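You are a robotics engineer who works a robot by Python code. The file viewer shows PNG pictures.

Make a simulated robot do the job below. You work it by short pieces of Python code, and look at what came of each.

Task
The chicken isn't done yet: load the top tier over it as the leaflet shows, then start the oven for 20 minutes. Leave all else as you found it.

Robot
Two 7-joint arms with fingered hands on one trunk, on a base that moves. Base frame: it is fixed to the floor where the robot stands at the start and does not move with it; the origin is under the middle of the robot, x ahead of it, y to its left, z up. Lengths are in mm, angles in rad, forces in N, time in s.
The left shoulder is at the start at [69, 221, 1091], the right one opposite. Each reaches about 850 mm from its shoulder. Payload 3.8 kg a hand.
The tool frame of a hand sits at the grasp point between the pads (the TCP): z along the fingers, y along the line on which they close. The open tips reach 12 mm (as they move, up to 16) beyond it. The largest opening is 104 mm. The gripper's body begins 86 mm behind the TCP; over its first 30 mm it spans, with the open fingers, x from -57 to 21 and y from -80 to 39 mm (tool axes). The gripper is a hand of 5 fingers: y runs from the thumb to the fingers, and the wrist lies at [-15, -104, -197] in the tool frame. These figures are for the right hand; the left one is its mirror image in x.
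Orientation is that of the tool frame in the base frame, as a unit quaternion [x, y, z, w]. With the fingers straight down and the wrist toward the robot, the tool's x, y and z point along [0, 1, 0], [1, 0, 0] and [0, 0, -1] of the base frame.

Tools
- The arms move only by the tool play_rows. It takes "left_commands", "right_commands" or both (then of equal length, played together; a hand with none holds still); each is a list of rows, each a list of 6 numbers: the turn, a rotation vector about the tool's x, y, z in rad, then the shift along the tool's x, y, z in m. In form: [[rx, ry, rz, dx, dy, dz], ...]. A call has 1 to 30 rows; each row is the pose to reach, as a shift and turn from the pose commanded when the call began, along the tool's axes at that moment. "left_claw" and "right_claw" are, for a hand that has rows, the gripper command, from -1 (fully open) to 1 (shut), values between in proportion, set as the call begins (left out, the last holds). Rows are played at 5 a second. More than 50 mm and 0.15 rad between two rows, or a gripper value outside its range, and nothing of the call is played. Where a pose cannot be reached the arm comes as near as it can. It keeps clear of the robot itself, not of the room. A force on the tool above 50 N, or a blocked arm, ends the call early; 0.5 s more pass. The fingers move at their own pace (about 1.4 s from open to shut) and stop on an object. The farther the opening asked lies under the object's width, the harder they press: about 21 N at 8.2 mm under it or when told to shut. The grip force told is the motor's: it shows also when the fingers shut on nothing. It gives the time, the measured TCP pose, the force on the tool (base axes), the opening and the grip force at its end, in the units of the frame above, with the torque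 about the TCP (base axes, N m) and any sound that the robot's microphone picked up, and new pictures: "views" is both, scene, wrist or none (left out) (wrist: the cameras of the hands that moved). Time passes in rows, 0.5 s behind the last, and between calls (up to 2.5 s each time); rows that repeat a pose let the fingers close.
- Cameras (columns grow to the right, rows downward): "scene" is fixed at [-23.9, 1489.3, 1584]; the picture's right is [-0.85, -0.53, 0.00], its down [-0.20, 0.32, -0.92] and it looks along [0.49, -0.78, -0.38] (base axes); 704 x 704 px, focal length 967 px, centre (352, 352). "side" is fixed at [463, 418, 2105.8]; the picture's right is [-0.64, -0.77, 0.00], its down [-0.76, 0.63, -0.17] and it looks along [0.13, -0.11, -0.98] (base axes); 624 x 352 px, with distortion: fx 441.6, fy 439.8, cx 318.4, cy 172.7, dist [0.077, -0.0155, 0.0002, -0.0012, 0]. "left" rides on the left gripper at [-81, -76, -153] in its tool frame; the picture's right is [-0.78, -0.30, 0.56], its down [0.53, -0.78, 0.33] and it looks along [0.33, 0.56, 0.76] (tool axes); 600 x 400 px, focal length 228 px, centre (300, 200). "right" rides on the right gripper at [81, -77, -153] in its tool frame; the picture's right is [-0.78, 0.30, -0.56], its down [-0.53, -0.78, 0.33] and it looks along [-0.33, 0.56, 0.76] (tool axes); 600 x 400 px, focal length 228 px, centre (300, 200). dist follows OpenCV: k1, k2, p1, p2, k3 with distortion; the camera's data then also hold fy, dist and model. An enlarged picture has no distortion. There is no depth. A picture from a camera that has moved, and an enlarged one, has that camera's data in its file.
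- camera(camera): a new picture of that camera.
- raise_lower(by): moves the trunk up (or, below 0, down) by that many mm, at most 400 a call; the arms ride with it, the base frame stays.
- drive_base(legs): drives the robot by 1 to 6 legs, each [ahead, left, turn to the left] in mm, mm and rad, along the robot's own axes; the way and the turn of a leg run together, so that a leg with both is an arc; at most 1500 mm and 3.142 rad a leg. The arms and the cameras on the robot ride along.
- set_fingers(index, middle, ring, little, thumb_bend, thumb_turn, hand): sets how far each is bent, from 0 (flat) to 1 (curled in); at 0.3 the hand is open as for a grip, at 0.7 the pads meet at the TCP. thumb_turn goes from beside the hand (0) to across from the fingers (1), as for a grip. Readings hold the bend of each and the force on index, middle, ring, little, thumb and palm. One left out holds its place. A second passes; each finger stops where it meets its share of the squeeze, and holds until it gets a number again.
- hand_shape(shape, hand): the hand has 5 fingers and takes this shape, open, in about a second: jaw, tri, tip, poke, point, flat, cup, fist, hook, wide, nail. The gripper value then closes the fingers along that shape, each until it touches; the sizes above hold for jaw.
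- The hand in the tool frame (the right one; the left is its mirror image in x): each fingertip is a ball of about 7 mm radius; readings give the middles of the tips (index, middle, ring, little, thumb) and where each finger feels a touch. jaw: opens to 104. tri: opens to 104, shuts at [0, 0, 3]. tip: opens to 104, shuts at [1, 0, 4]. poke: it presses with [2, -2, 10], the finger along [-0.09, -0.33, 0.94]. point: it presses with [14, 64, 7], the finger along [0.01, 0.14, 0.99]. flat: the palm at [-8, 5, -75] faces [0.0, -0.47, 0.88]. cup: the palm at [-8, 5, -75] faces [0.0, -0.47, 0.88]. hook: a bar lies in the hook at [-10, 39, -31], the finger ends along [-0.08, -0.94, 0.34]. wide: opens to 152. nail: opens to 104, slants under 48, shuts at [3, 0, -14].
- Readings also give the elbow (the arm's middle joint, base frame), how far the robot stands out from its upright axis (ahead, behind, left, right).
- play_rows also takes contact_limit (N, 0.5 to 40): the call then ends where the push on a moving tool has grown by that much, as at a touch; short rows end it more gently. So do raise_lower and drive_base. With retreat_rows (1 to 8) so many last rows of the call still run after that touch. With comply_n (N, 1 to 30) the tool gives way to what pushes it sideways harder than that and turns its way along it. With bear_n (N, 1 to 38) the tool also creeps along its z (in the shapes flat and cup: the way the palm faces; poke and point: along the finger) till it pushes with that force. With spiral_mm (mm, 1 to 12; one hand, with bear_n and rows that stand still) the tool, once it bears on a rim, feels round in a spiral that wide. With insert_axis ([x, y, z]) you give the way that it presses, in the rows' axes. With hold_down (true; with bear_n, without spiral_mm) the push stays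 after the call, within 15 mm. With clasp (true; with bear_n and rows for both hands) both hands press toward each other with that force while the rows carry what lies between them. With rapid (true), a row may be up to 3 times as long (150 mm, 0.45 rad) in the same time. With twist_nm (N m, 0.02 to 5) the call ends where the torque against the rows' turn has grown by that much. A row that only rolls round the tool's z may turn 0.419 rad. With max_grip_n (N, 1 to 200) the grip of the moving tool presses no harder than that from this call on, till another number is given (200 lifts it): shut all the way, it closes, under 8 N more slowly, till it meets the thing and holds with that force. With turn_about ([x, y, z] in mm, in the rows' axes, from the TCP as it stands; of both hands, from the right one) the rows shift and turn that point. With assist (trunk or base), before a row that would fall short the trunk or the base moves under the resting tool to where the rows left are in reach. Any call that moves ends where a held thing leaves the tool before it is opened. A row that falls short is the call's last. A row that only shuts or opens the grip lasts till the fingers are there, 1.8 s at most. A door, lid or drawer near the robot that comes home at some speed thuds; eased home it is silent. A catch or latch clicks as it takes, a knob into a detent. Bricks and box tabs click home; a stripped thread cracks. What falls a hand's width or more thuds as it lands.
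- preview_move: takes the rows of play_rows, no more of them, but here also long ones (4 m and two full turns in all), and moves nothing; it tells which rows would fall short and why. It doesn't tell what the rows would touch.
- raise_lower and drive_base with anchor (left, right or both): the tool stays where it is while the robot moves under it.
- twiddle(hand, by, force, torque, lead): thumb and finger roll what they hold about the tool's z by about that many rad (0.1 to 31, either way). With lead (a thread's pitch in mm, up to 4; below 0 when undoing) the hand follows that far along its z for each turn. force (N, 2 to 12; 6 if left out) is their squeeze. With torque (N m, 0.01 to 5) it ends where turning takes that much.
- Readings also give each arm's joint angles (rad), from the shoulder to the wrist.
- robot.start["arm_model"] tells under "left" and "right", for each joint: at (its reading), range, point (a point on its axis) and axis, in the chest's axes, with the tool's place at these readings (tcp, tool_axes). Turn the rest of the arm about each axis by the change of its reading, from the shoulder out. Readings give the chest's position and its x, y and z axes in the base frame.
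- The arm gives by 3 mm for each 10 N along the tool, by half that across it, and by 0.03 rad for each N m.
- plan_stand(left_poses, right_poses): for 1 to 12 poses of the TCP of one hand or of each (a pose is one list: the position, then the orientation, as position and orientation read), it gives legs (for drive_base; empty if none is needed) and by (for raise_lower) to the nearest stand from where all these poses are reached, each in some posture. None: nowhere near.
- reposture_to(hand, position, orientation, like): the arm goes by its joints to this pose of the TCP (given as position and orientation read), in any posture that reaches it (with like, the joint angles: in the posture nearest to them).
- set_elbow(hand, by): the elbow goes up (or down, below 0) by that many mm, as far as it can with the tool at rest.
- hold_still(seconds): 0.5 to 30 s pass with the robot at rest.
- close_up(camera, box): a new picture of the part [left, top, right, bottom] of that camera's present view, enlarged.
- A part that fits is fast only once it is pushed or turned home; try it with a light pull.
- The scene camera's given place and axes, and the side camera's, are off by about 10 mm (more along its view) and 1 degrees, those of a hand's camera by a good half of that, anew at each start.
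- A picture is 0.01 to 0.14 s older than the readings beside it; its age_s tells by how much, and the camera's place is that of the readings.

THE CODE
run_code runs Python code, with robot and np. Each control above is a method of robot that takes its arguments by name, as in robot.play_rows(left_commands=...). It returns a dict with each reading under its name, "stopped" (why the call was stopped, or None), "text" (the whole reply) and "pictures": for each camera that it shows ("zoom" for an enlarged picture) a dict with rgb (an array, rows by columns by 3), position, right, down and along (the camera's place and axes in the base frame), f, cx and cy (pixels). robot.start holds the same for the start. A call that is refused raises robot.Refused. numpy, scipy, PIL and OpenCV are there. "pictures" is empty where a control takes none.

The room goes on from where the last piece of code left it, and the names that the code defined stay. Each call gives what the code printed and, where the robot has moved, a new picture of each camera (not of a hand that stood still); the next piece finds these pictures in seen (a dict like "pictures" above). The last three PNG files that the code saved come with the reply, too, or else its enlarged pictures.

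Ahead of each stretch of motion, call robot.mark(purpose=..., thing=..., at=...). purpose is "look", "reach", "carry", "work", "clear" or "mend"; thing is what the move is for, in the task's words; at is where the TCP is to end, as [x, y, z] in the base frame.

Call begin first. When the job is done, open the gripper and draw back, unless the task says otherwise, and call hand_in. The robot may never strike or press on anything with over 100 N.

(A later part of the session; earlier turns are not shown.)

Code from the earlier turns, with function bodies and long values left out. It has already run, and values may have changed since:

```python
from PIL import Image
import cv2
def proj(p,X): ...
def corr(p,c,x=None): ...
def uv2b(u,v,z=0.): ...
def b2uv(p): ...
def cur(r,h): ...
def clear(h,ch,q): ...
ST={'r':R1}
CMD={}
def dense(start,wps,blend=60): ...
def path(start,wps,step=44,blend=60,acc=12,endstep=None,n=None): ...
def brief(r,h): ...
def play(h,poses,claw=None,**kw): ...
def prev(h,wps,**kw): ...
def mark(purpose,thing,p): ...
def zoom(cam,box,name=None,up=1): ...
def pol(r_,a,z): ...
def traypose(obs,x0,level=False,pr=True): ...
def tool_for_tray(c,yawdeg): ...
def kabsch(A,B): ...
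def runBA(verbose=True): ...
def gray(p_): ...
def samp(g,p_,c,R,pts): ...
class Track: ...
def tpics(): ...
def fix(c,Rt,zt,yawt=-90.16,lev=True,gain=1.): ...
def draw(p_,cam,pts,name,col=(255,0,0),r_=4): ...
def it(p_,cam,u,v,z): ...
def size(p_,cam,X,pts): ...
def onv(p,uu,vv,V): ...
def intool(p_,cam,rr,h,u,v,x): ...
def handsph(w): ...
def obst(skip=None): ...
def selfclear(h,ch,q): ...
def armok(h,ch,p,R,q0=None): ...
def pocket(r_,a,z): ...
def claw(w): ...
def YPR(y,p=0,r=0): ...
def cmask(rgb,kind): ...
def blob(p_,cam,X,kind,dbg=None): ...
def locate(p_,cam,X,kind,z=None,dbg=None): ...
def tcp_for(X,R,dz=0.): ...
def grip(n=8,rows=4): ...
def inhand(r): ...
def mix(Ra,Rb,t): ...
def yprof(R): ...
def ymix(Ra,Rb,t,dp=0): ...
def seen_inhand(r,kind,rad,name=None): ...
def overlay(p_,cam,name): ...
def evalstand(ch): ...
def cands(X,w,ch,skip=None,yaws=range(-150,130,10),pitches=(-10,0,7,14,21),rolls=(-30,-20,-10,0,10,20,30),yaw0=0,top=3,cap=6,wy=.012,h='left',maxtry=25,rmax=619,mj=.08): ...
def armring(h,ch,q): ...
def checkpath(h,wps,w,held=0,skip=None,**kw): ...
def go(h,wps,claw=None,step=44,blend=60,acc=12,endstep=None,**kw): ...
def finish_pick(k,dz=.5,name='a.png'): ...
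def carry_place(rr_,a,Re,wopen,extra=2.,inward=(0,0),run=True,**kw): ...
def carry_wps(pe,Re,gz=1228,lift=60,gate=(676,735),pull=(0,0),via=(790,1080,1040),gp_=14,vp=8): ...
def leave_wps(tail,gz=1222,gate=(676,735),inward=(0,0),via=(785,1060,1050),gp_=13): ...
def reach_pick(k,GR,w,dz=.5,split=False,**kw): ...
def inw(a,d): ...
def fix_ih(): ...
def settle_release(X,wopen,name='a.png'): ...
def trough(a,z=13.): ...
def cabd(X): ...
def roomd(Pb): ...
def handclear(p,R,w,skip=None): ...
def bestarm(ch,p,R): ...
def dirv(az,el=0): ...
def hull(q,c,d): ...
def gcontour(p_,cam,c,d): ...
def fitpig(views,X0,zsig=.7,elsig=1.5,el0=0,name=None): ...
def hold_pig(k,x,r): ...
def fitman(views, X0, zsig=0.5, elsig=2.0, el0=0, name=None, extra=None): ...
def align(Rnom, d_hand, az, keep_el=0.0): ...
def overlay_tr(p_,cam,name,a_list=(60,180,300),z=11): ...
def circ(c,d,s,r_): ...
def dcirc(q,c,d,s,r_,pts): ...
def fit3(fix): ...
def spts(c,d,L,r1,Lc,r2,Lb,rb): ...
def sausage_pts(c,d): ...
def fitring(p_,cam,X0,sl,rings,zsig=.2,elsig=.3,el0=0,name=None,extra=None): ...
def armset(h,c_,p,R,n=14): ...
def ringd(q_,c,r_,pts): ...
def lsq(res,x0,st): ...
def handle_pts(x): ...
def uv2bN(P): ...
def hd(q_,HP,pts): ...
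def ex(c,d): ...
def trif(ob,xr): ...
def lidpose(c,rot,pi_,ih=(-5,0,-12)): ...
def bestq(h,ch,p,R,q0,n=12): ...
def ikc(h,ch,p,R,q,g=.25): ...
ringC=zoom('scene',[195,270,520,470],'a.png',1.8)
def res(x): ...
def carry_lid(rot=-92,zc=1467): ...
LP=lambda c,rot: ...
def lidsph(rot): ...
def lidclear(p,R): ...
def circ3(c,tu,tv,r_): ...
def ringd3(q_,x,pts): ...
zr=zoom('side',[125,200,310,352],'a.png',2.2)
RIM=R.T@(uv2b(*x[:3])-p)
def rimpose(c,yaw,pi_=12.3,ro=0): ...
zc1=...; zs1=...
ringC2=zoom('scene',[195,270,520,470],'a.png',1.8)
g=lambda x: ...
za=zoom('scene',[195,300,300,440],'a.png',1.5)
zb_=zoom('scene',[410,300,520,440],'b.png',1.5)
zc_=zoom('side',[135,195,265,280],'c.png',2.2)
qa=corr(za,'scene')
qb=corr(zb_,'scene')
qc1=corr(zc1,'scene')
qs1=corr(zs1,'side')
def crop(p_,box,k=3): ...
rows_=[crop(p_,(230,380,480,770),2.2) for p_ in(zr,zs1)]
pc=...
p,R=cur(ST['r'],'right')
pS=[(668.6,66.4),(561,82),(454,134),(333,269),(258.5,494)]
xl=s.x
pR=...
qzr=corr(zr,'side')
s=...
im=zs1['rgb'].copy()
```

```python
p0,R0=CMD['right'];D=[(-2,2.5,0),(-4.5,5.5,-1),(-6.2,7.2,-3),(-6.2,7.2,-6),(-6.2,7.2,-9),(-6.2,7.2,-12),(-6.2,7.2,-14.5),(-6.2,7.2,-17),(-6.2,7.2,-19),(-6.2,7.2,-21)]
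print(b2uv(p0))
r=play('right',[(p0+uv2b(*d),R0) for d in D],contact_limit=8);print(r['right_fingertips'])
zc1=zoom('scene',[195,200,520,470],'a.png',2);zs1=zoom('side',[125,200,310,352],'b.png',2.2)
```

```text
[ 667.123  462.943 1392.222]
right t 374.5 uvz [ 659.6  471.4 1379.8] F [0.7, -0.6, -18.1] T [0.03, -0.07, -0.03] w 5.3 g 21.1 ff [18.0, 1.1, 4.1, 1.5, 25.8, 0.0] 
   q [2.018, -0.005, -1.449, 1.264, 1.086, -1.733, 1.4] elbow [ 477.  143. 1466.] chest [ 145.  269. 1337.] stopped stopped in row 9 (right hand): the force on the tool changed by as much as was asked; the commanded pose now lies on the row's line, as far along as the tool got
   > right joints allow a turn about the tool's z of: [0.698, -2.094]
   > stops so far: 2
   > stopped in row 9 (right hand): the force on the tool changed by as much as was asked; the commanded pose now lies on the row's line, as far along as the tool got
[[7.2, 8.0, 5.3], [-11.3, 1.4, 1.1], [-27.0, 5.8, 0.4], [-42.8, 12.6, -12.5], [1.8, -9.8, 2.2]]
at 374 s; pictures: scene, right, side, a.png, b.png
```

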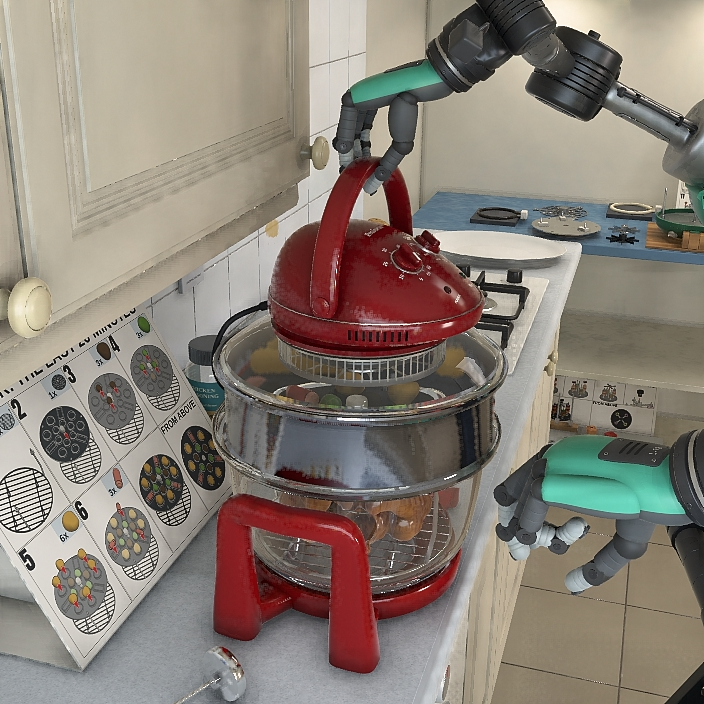

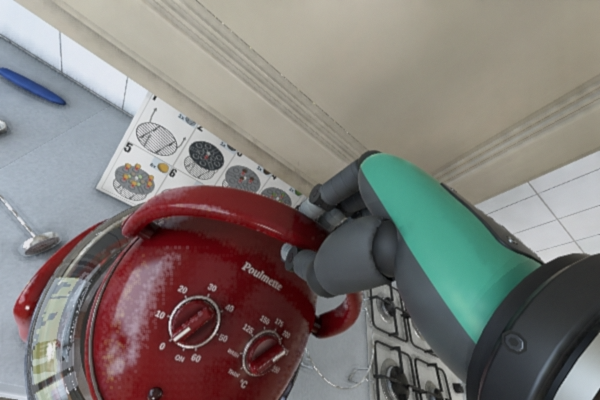

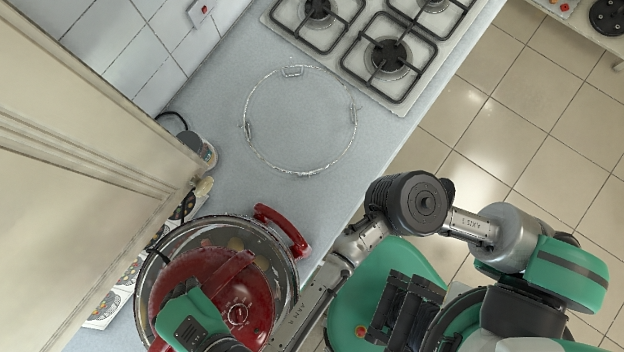

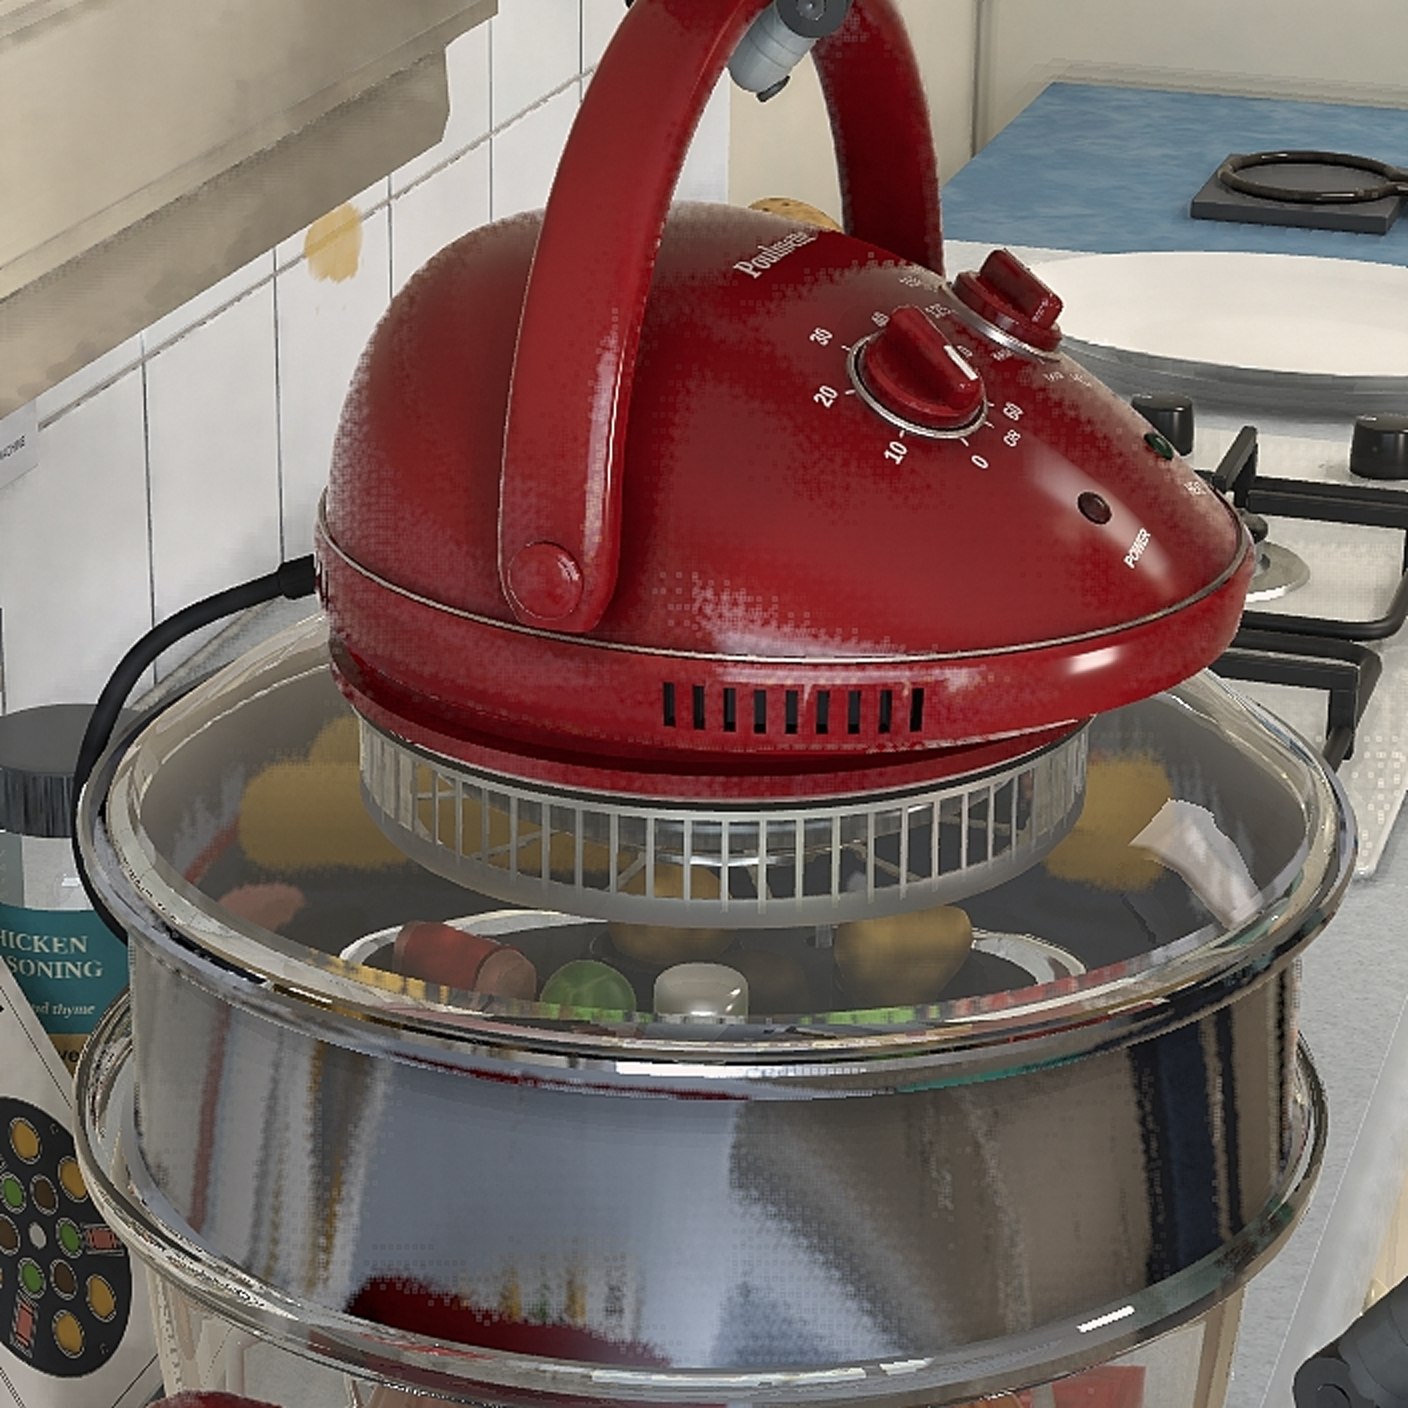

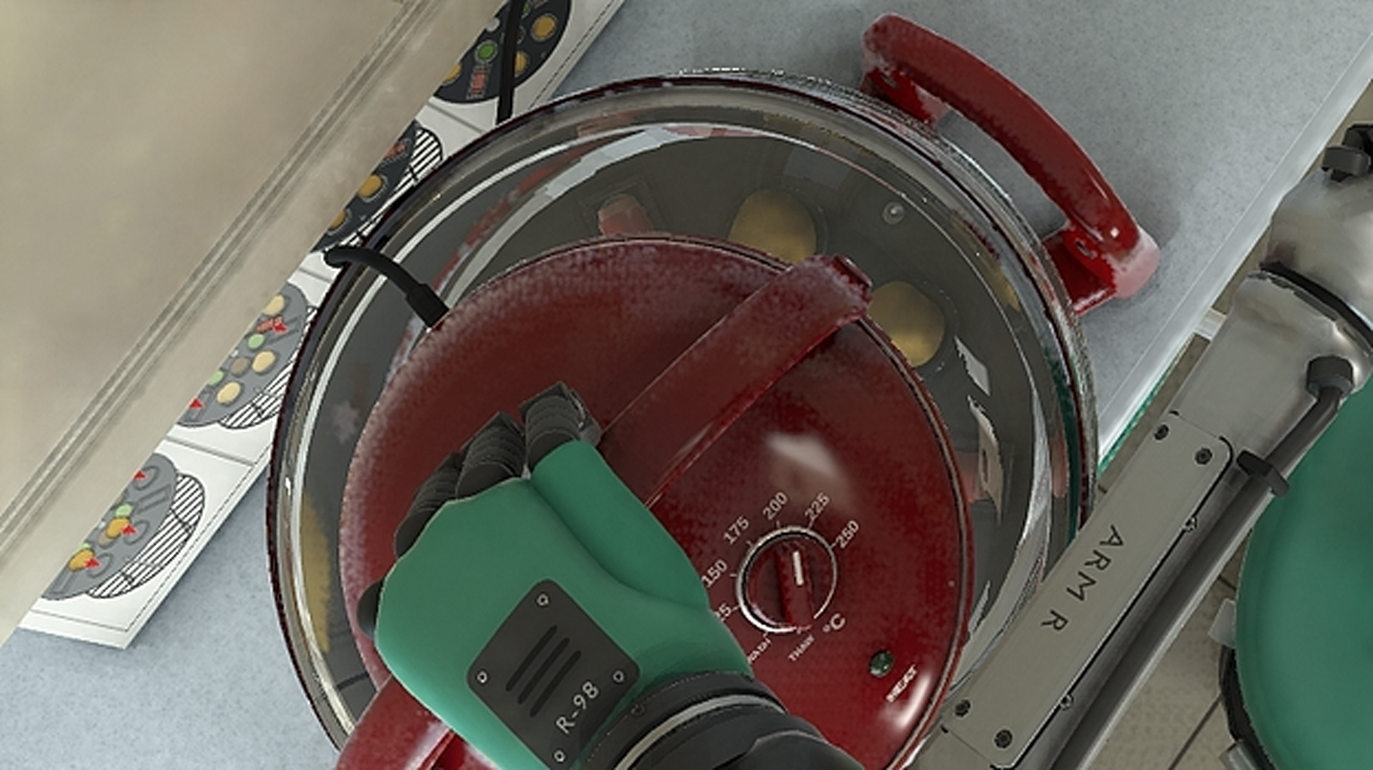

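```python
za=zoom('scene',[195,310,300,440],'a.png',1.5);zb_=zoom('scene',[410,310,520,440],'b.png',1.5);zl_=zoom('left',[310,0,570,170],'c.png',1.8)
```

```text
at 374 s; pictures: a.png, b.png, c.png
```

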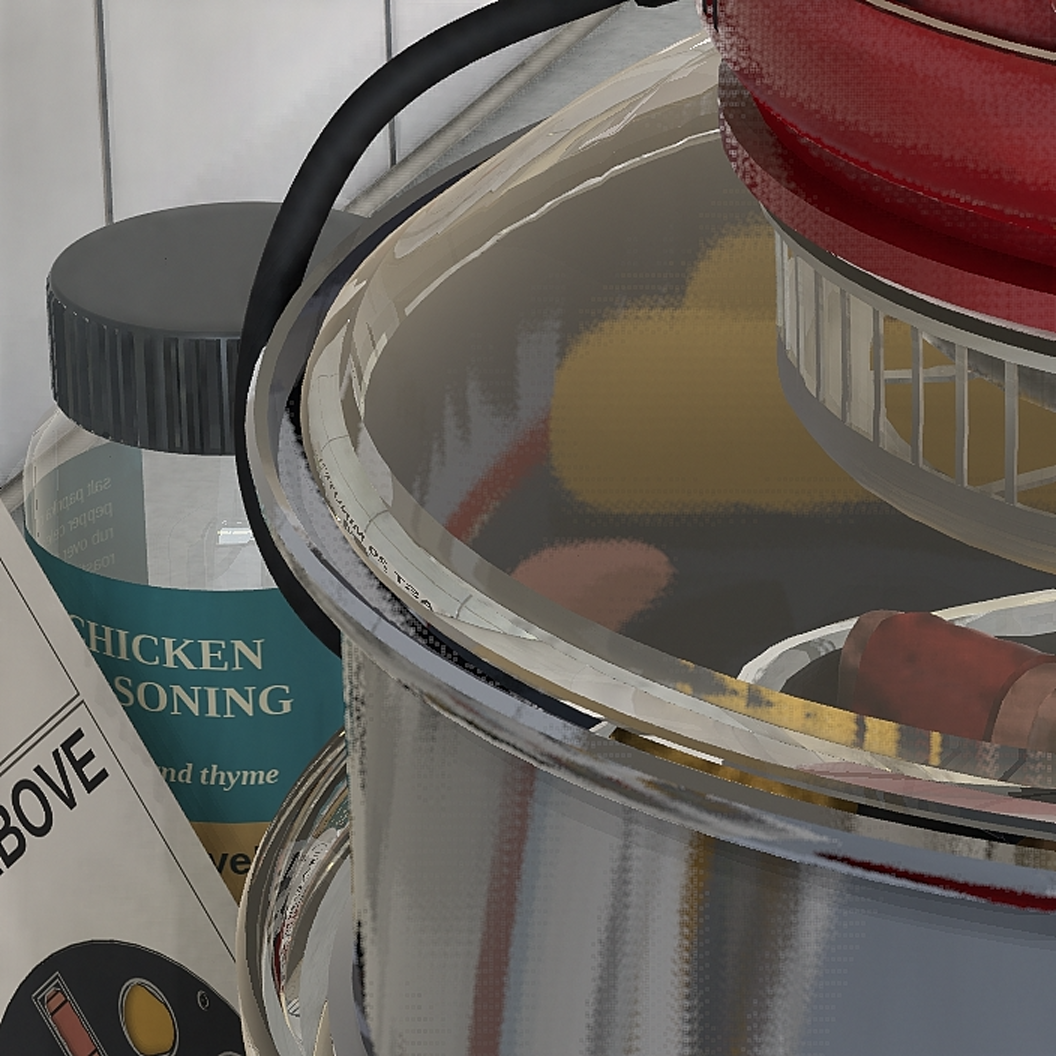

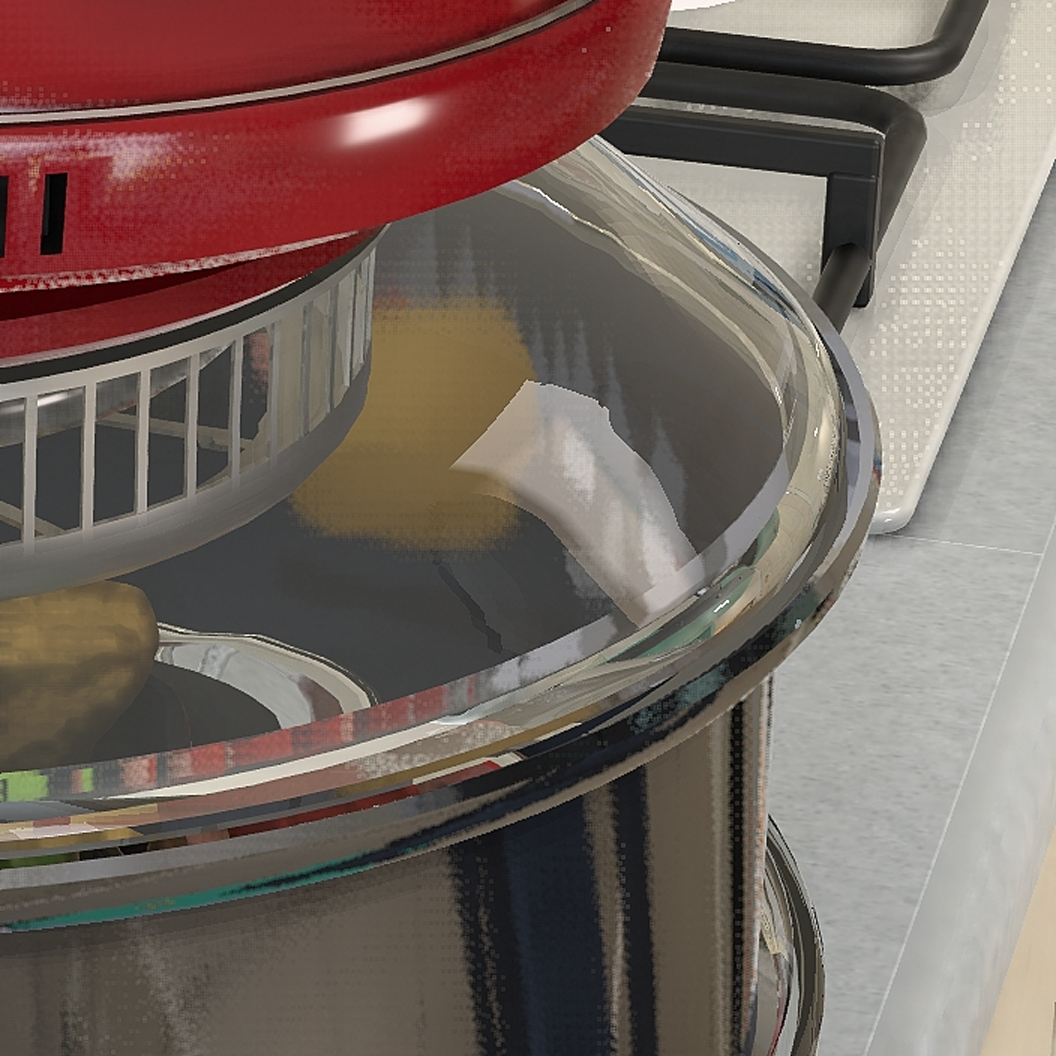

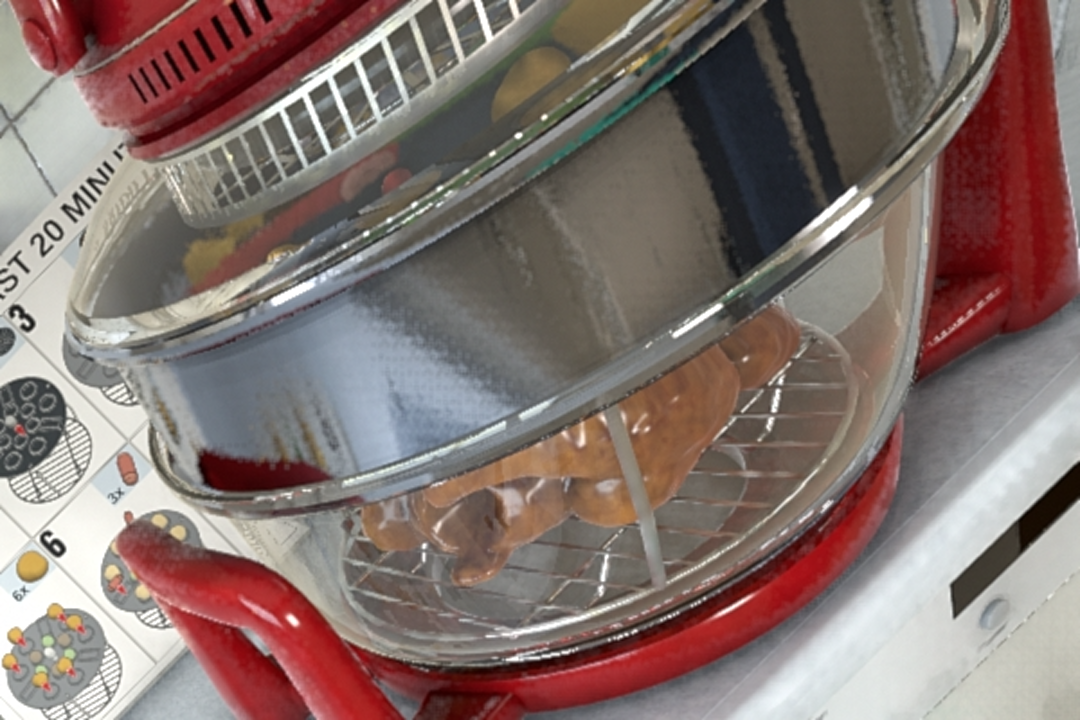

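```python
qa=corr(za,'scene');qb=corr(zb_,'scene');qs1=corr(zs1,'side');qc1=corr(zc1,'scene')
ra=[(520,128),(400,192),(310,272),(262,350),(246,425)];rb=[(680,187),(760,245),(825,315),(865,385),(880,460)];rs=[(670,78),(560,95),(450,155),(350,255),(290,380),(267,500),(280,610),(325,725)]
s=lsq(lambda x:ringd3(qa,[*x[:3],163.4,*x[3:]],ra)+ringd3(qb,[*x[:3],163.4,*x[3:]],rb)+ringd3(qs1,[*x[:3],163.4,*x[3:]],rs)+list(x[3:]/1),[663,468,1182,0,0],[.3]*3+[.2]*2);print('ring',s.x.round(1),np.round(s.fun,1))
la=[(301,400),(310,460),(350,540),(430,620),(560,700),(700,757),(860,803),(1040,838)];lb=[(846,430),(835,520),(790,590),(700,665),(560,740),(400,790),(230,826),(60,852)]
s=lsq(lambda x:ringd3(qa,[*x[:3],157.5,*x[3:]],la)+ringd3(qb,[*x[:3],157.5,*x[3:]],lb)+[(x[1]-468)/2],[663,468,1182,0,0],[.3]*3+[.2]*2);print('lid',s.x.round(1),np.round(s.fun,1))
p,R=cur(ST['r'],'right');print('pred',b2uv(p+R@RIM).round(1),yprof(R))
```

```text
ring [ 660.9  465.3 1182.9   -0.2    0.3] [ 0.2 -0.2 -0.  -0.2 -0.8 -0.1  0.   0.2 -0.2 -1.2  0.8 -1.1 -0.1 -0.3  0.7 -0.4  0.4 -0.1 -0.2  0.3]
lid [ 657.8  468.9 1182.1   -0.1   -0.5] [-0.8  0.1  0.3  0.1 -0.2 -0.3 -0.2 -0.1 -0.2 -0.2 -0.2 -0.1 -0.4  0.1  0.5  0.4  0.4]
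pred [ 658.4  469.3 1183.6] [-1.933 12.33  -0.068]
at 374 s; pictures: none, as the robot has not moved
```

```python
p0,R0=CMD['right'];D=[(1.5,-1.8,-1.5),(3,-3.5,-3.5),(4.5,-5,-5),(6.5,-6.8,-5.5),(8.5,-8.3,-5.5),(9.5,-9.2,-5.5)]
r=play('right',[(p0+uv2b(*d),R0) for d in D],contact_limit=13);print(r['right_fingertips'])
za=zoom('scene',[195,310,300,440],'a.png',1.5);zb_=zoom('scene',[410,310,520,440],'b.png',1.5);zs1=zoom('side',[125,200,310,352],'c.png',2.2)
```

```text
right t 376.1 uvz [ 669.3  463.2 1373.4] F [-0.9, 0.6, -19.7] T [-0.02, -0.1, -0.02] w 5.3 g 21.4 ff [17.1, 1.1, 4.0, 1.5, 26.2, 0.0] 
   q [2.0, 0.03, -1.456, 1.288, 1.075, -1.719, 1.393] elbow [ 484.  134. 1463.] chest [ 145.  269. 1337.] stopped None
   > right joints allow a turn about the tool's z of: [0.873, -2.094]
   > stops so far: 2
[[7.2, 8.0, 5.3], [-11.3, 1.4, 1.1], [-27.2, 5.7, 0.7], [-42.8, 12.6, -12.5], [1.8, -9.8, 2.2]]
at 376 s; pictures: scene, right, side, a.png, b.png, c.png
```

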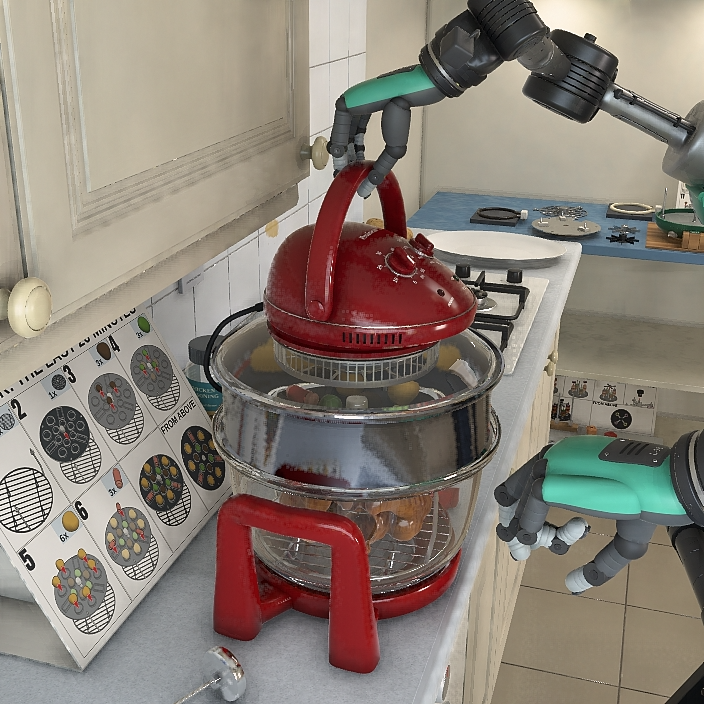

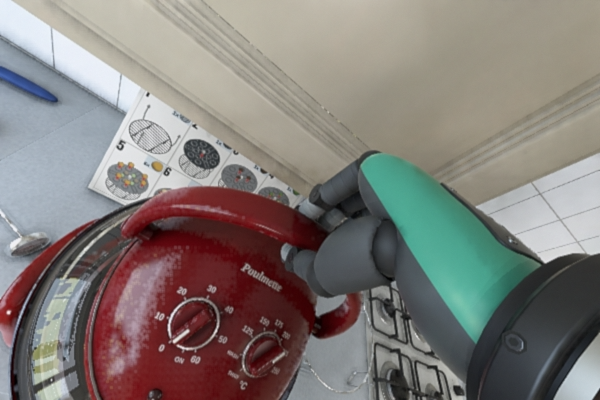

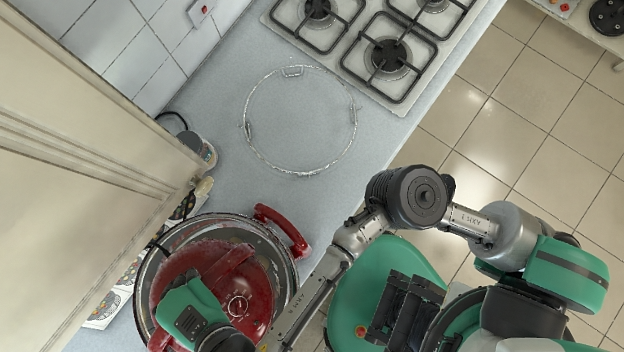

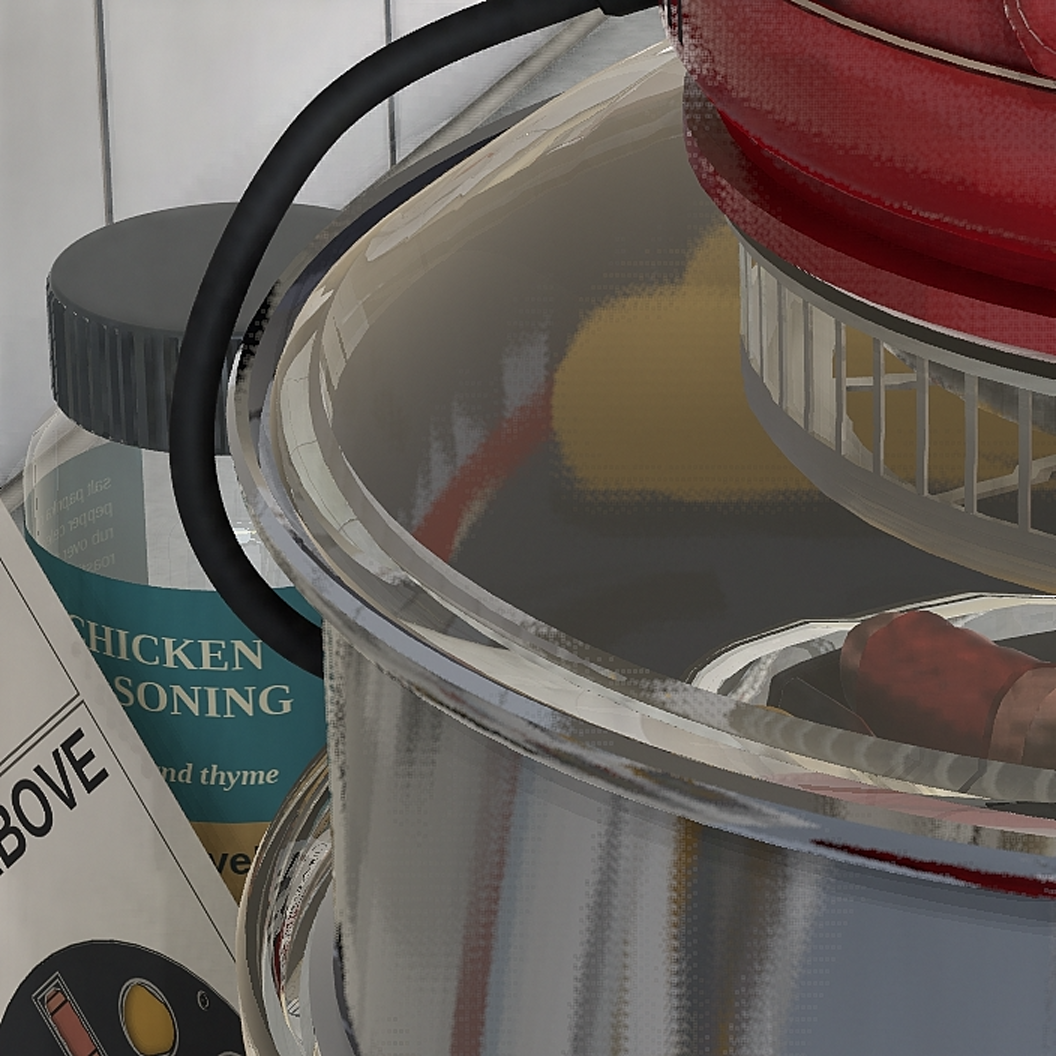

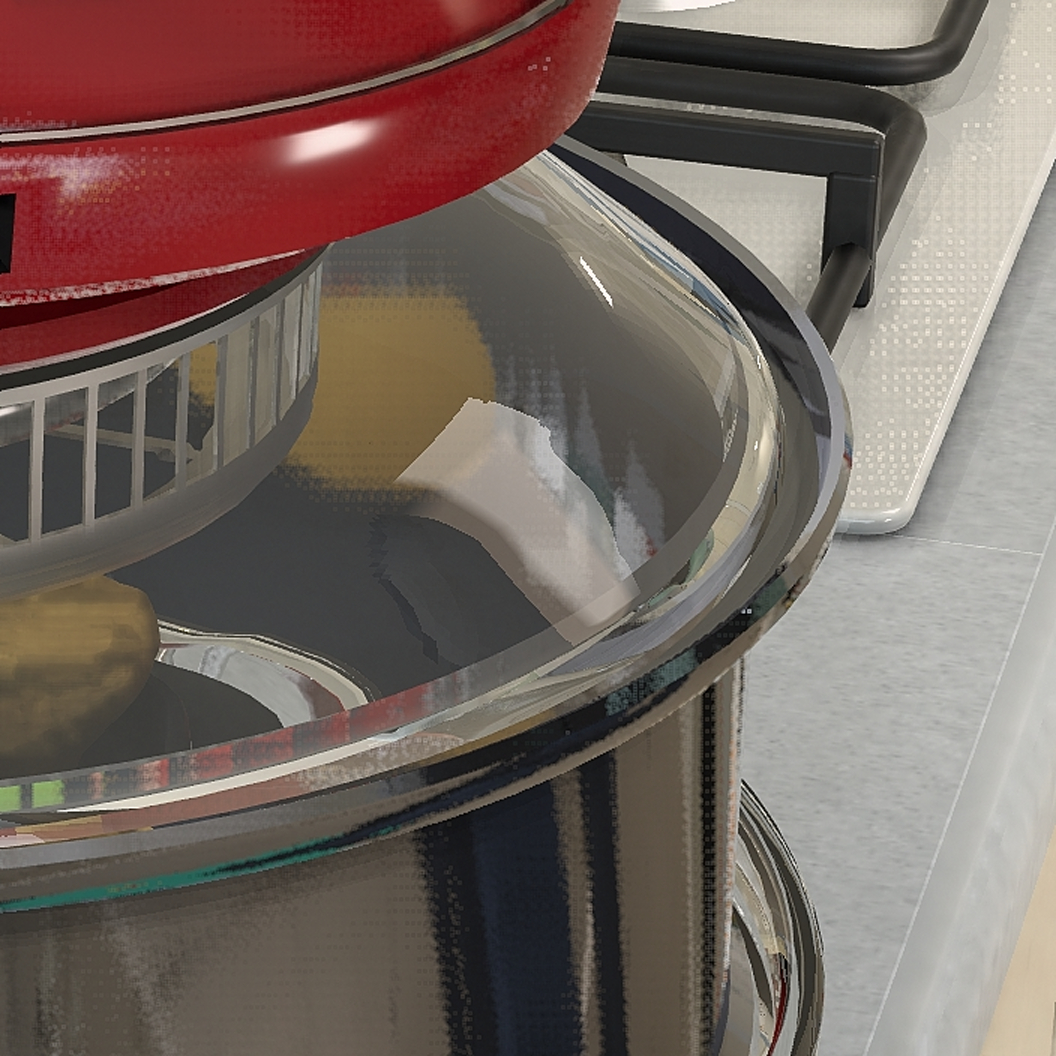

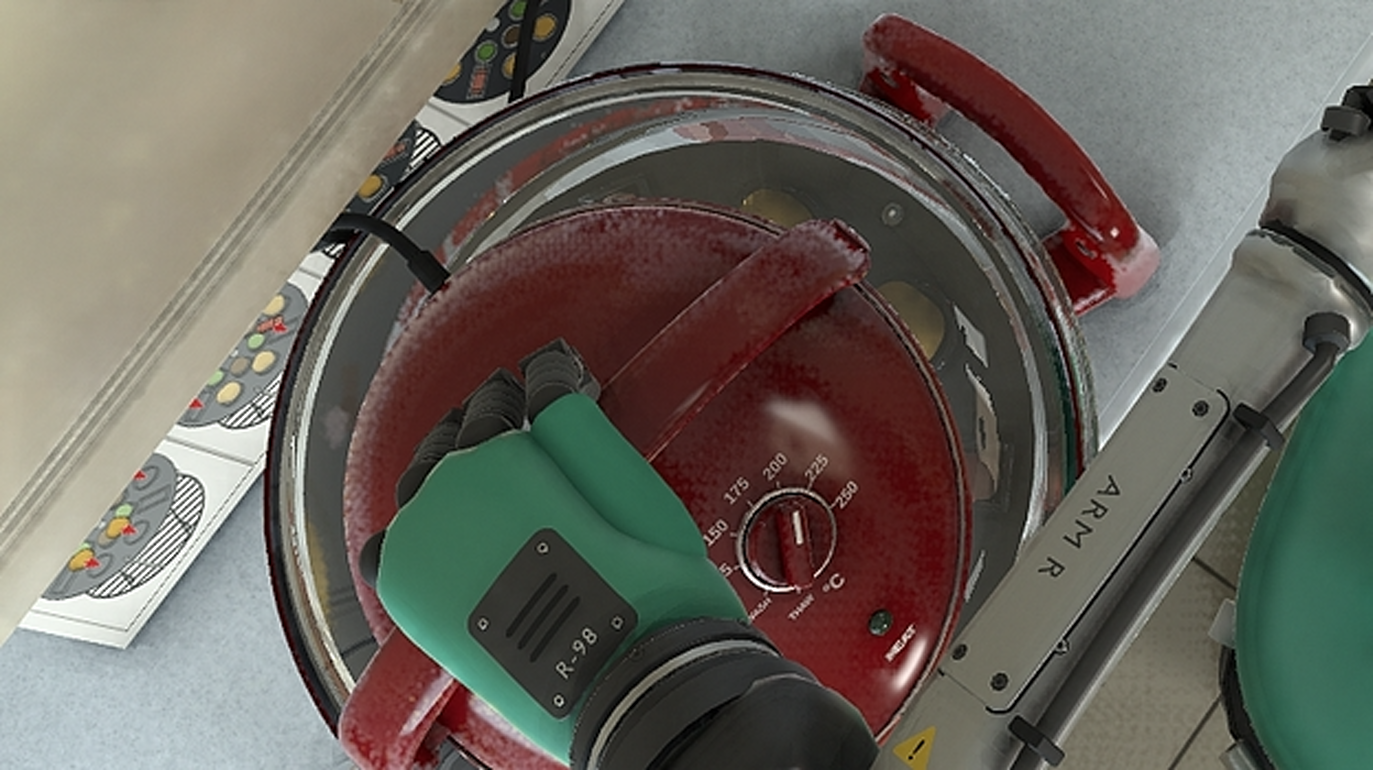

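```python
p0,R0=CMD['right'];D=[(.5,-.7,-1.5),(1,-1.3,-3.5),(1,-1.3,-5.5),(.8,-1.1,-7.5),(.5,-1,-9.5),(.5,-1,-11.5),(.5,-1,-13.5),(.5,-1,-15)]
r=play('right',[(p0+uv2b(*d),R0) for d in D],contact_limit=19);print(r['right_fingertips'])
za=zoom('scene',[195,310,300,440],'a.png',1.5);zb_=zoom('scene',[410,310,520,440],'b.png',1.5);zs1=zoom('side',[125,200,310,352],'c.png',2.2)
```

```text
right t 378.1 uvz [ 668.   461.3 1372.9] F [-1.2, 2.5, -15.3] T [-0.07, -0.09, 0.03] w 5.4 g 20.7 ff [17.3, 1.1, 4.0, 1.8, 25.3, 0.0] 
   q [1.995, 0.031, -1.45, 1.295, 1.068, -1.723, 1.395] elbow [ 482.  133. 1460.] chest [ 145.  269. 1337.] stopped stopped in row 7 (right hand): the force on the tool changed by as much as was asked; the commanded pose now lies on the row's line, as far along as the tool got
   > right joints allow a turn about the tool's z of: [0.873, -2.269]
   > stops so far: 2
   > stopped in row 7 (right hand): the force on the tool changed by as much as was asked; the commanded pose now lies on the row's line, as far along as the tool got
[[7.2, 8.0, 5.3], [-11.3, 1.0, -0.2], [-26.7, 6.3, -0.9], [-42.8, 12.6, -12.5], [1.8, -9.8, 2.2]]
at 378 s; pictures: scene, side, a.png, b.png, c.png
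```

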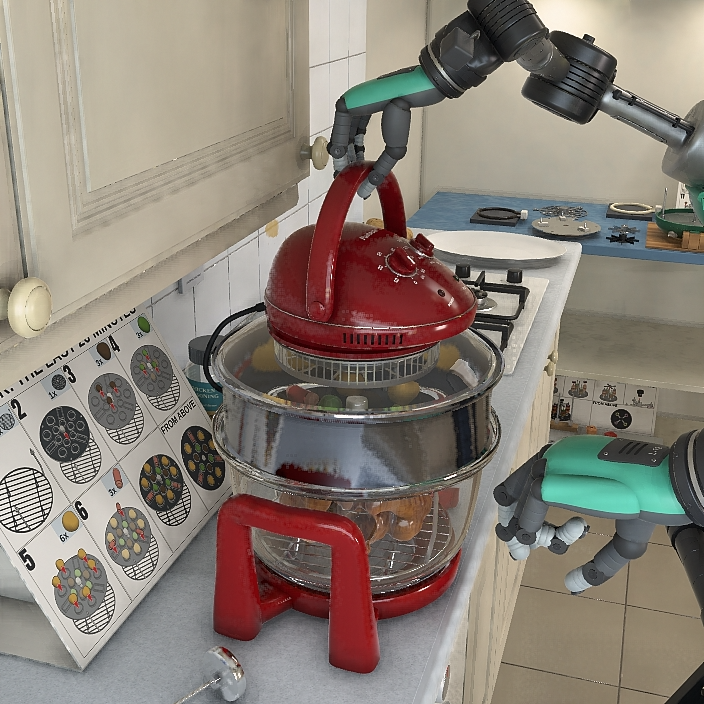

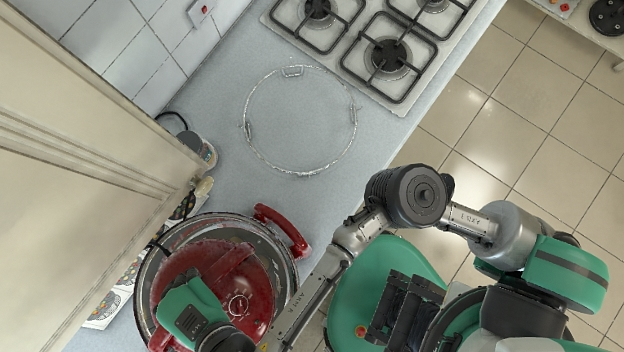

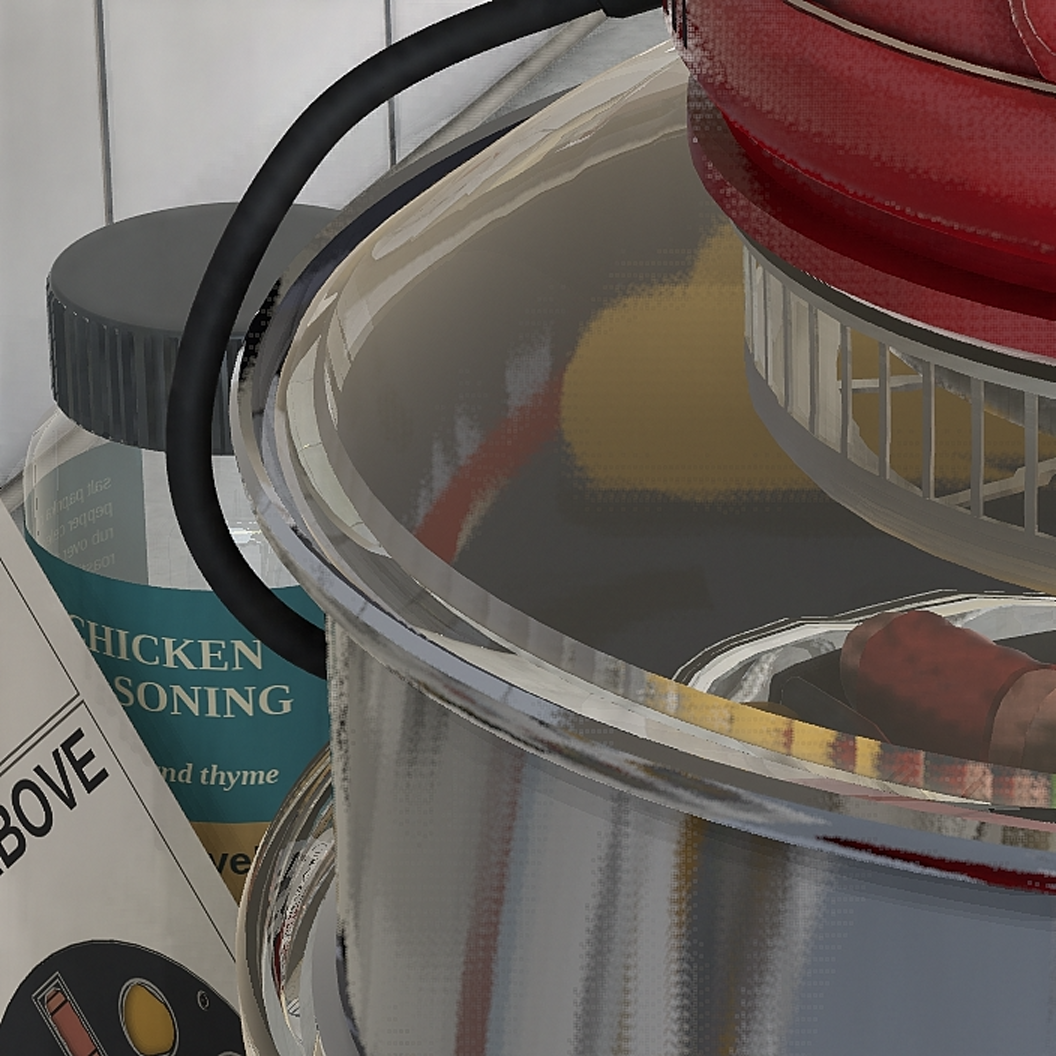

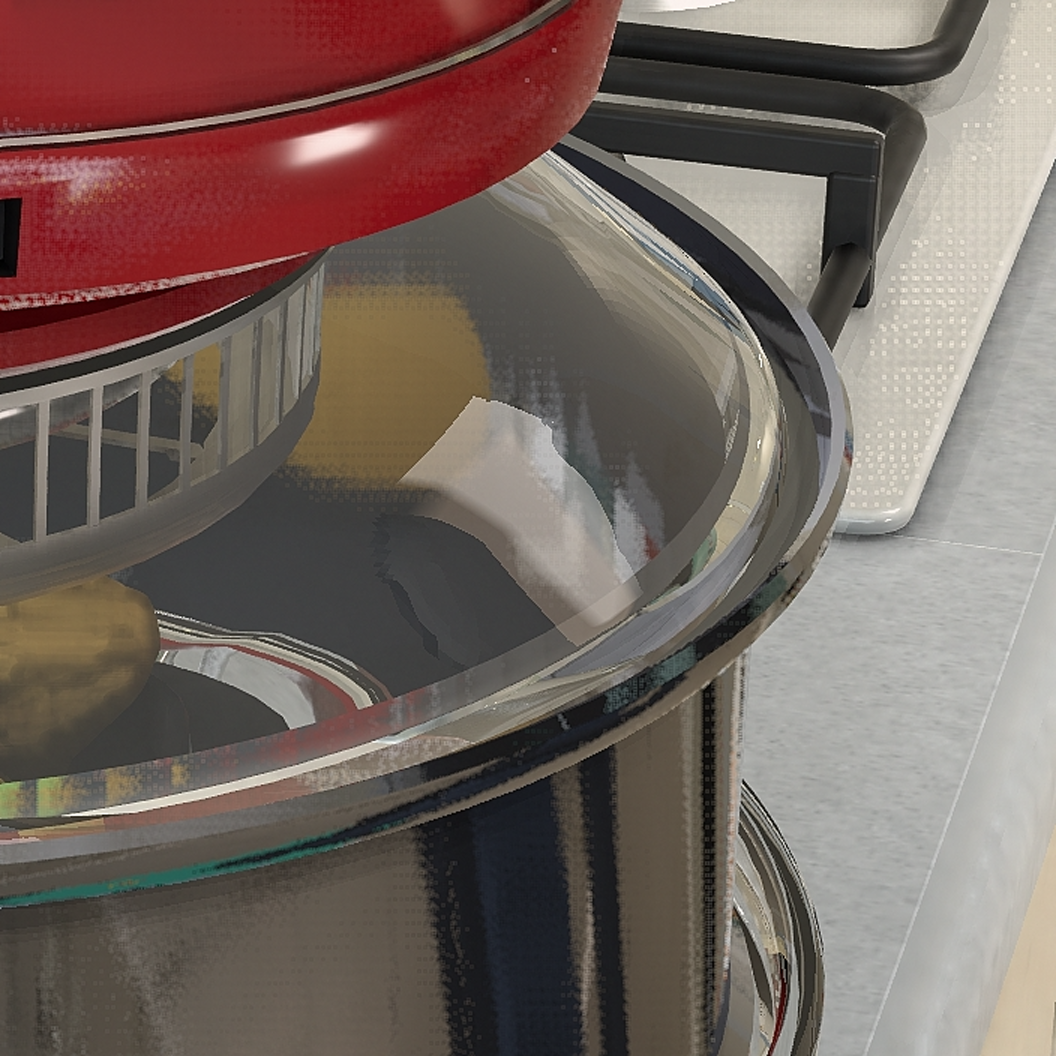

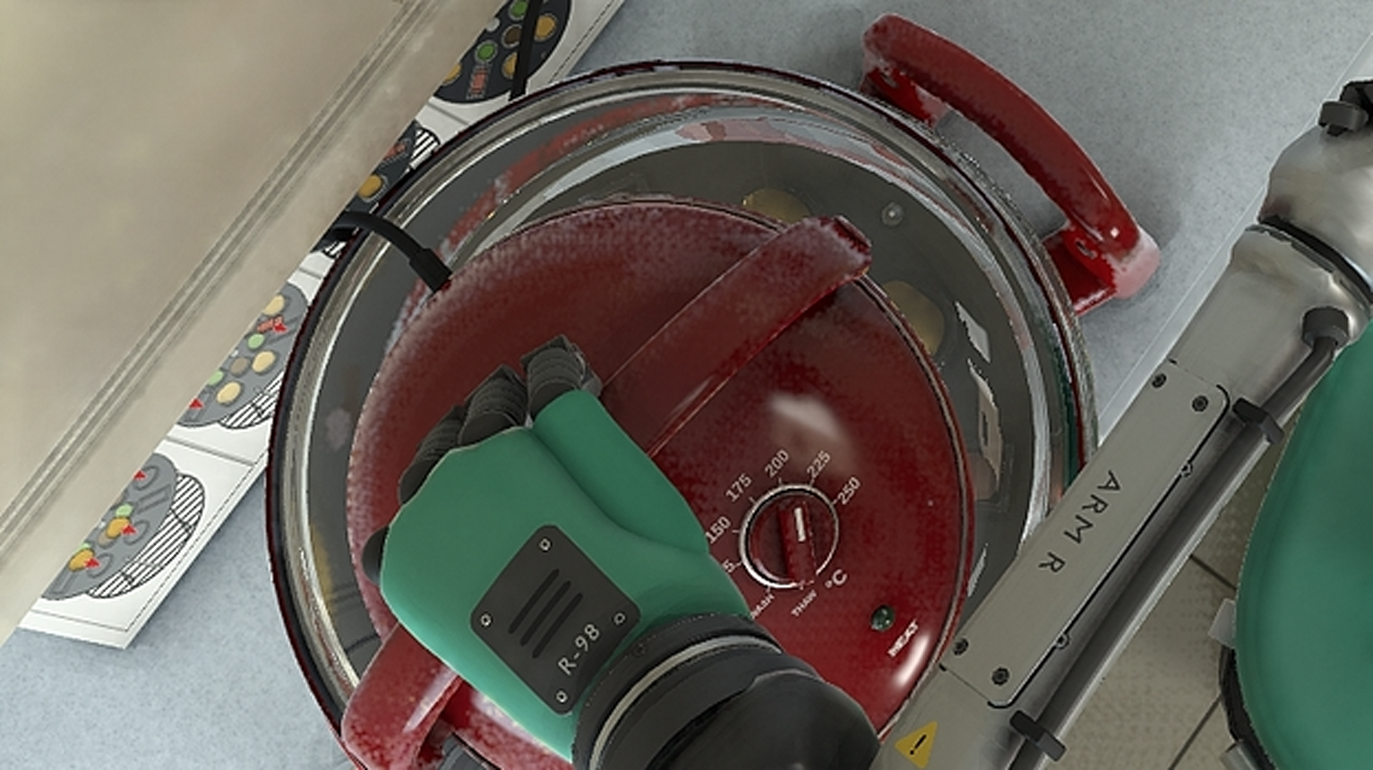

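```python
p0,R0=CMD['right']
r=play('right',[(p0+[0,0,-2.5],R0),(p0+[0,0,-4.5],R0)])
r=play('right',[(p0+[0,0,-3],R0),(p0+[0,0,-1],R0),(p0,R0)],claw=claw(34));print(r['right_fingertips'])
zc1=zoom('scene',[230,130,510,410],'a.png',2);zs1=zoom('side',[125,200,310,352],'b.png',2.2)
```

```text
right t 378.7 uvz [ 667.5  461.2 1372.5] F [-0.4, 1.7, -6.6] T [-0.06, -0.07, 0.04] w 5.2 g 21.2 ff [17.2, 0.7, 3.2, 2.4, 24.0, 0.0] 
   q [1.993, 0.033, -1.45, 1.297, 1.065, -1.723, 1.395] elbow [ 482.  133. 1460.] chest [ 143.  270. 1337.] stopped None
   > right joints allow a turn about the tool's z of: [0.873, -2.094]
   > stops so far: 2
right t 380.5 uvz [ 670.8  461.1 1369.8] F [-0.1, -0.2, 0.0] T [0.01, 0.02, 0.02] w 34.7 g 0.1 ff [0.1, 0.0, 0.0, 0.0, 0.1, 0.1] 
   q [1.986, 0.033, -1.45, 1.292, 1.058, -1.716, 1.391] elbow [ 488.  135. 1460.] chest [ 144.  268. 1338.] stopped None
   > right joints allow a turn about the tool's z of: [0.698, -2.094]
   > stops so far: 2
[[5.4, 24.0, 4.6], [-11.5, 24.8, 4.0], [-26.8, 23.4, 0.5], [-43.4, 26.5, -12.0], [0.1, -25.1, 3.6]]
at 380 s; pictures: scene, right, side, a.png, b.png
```

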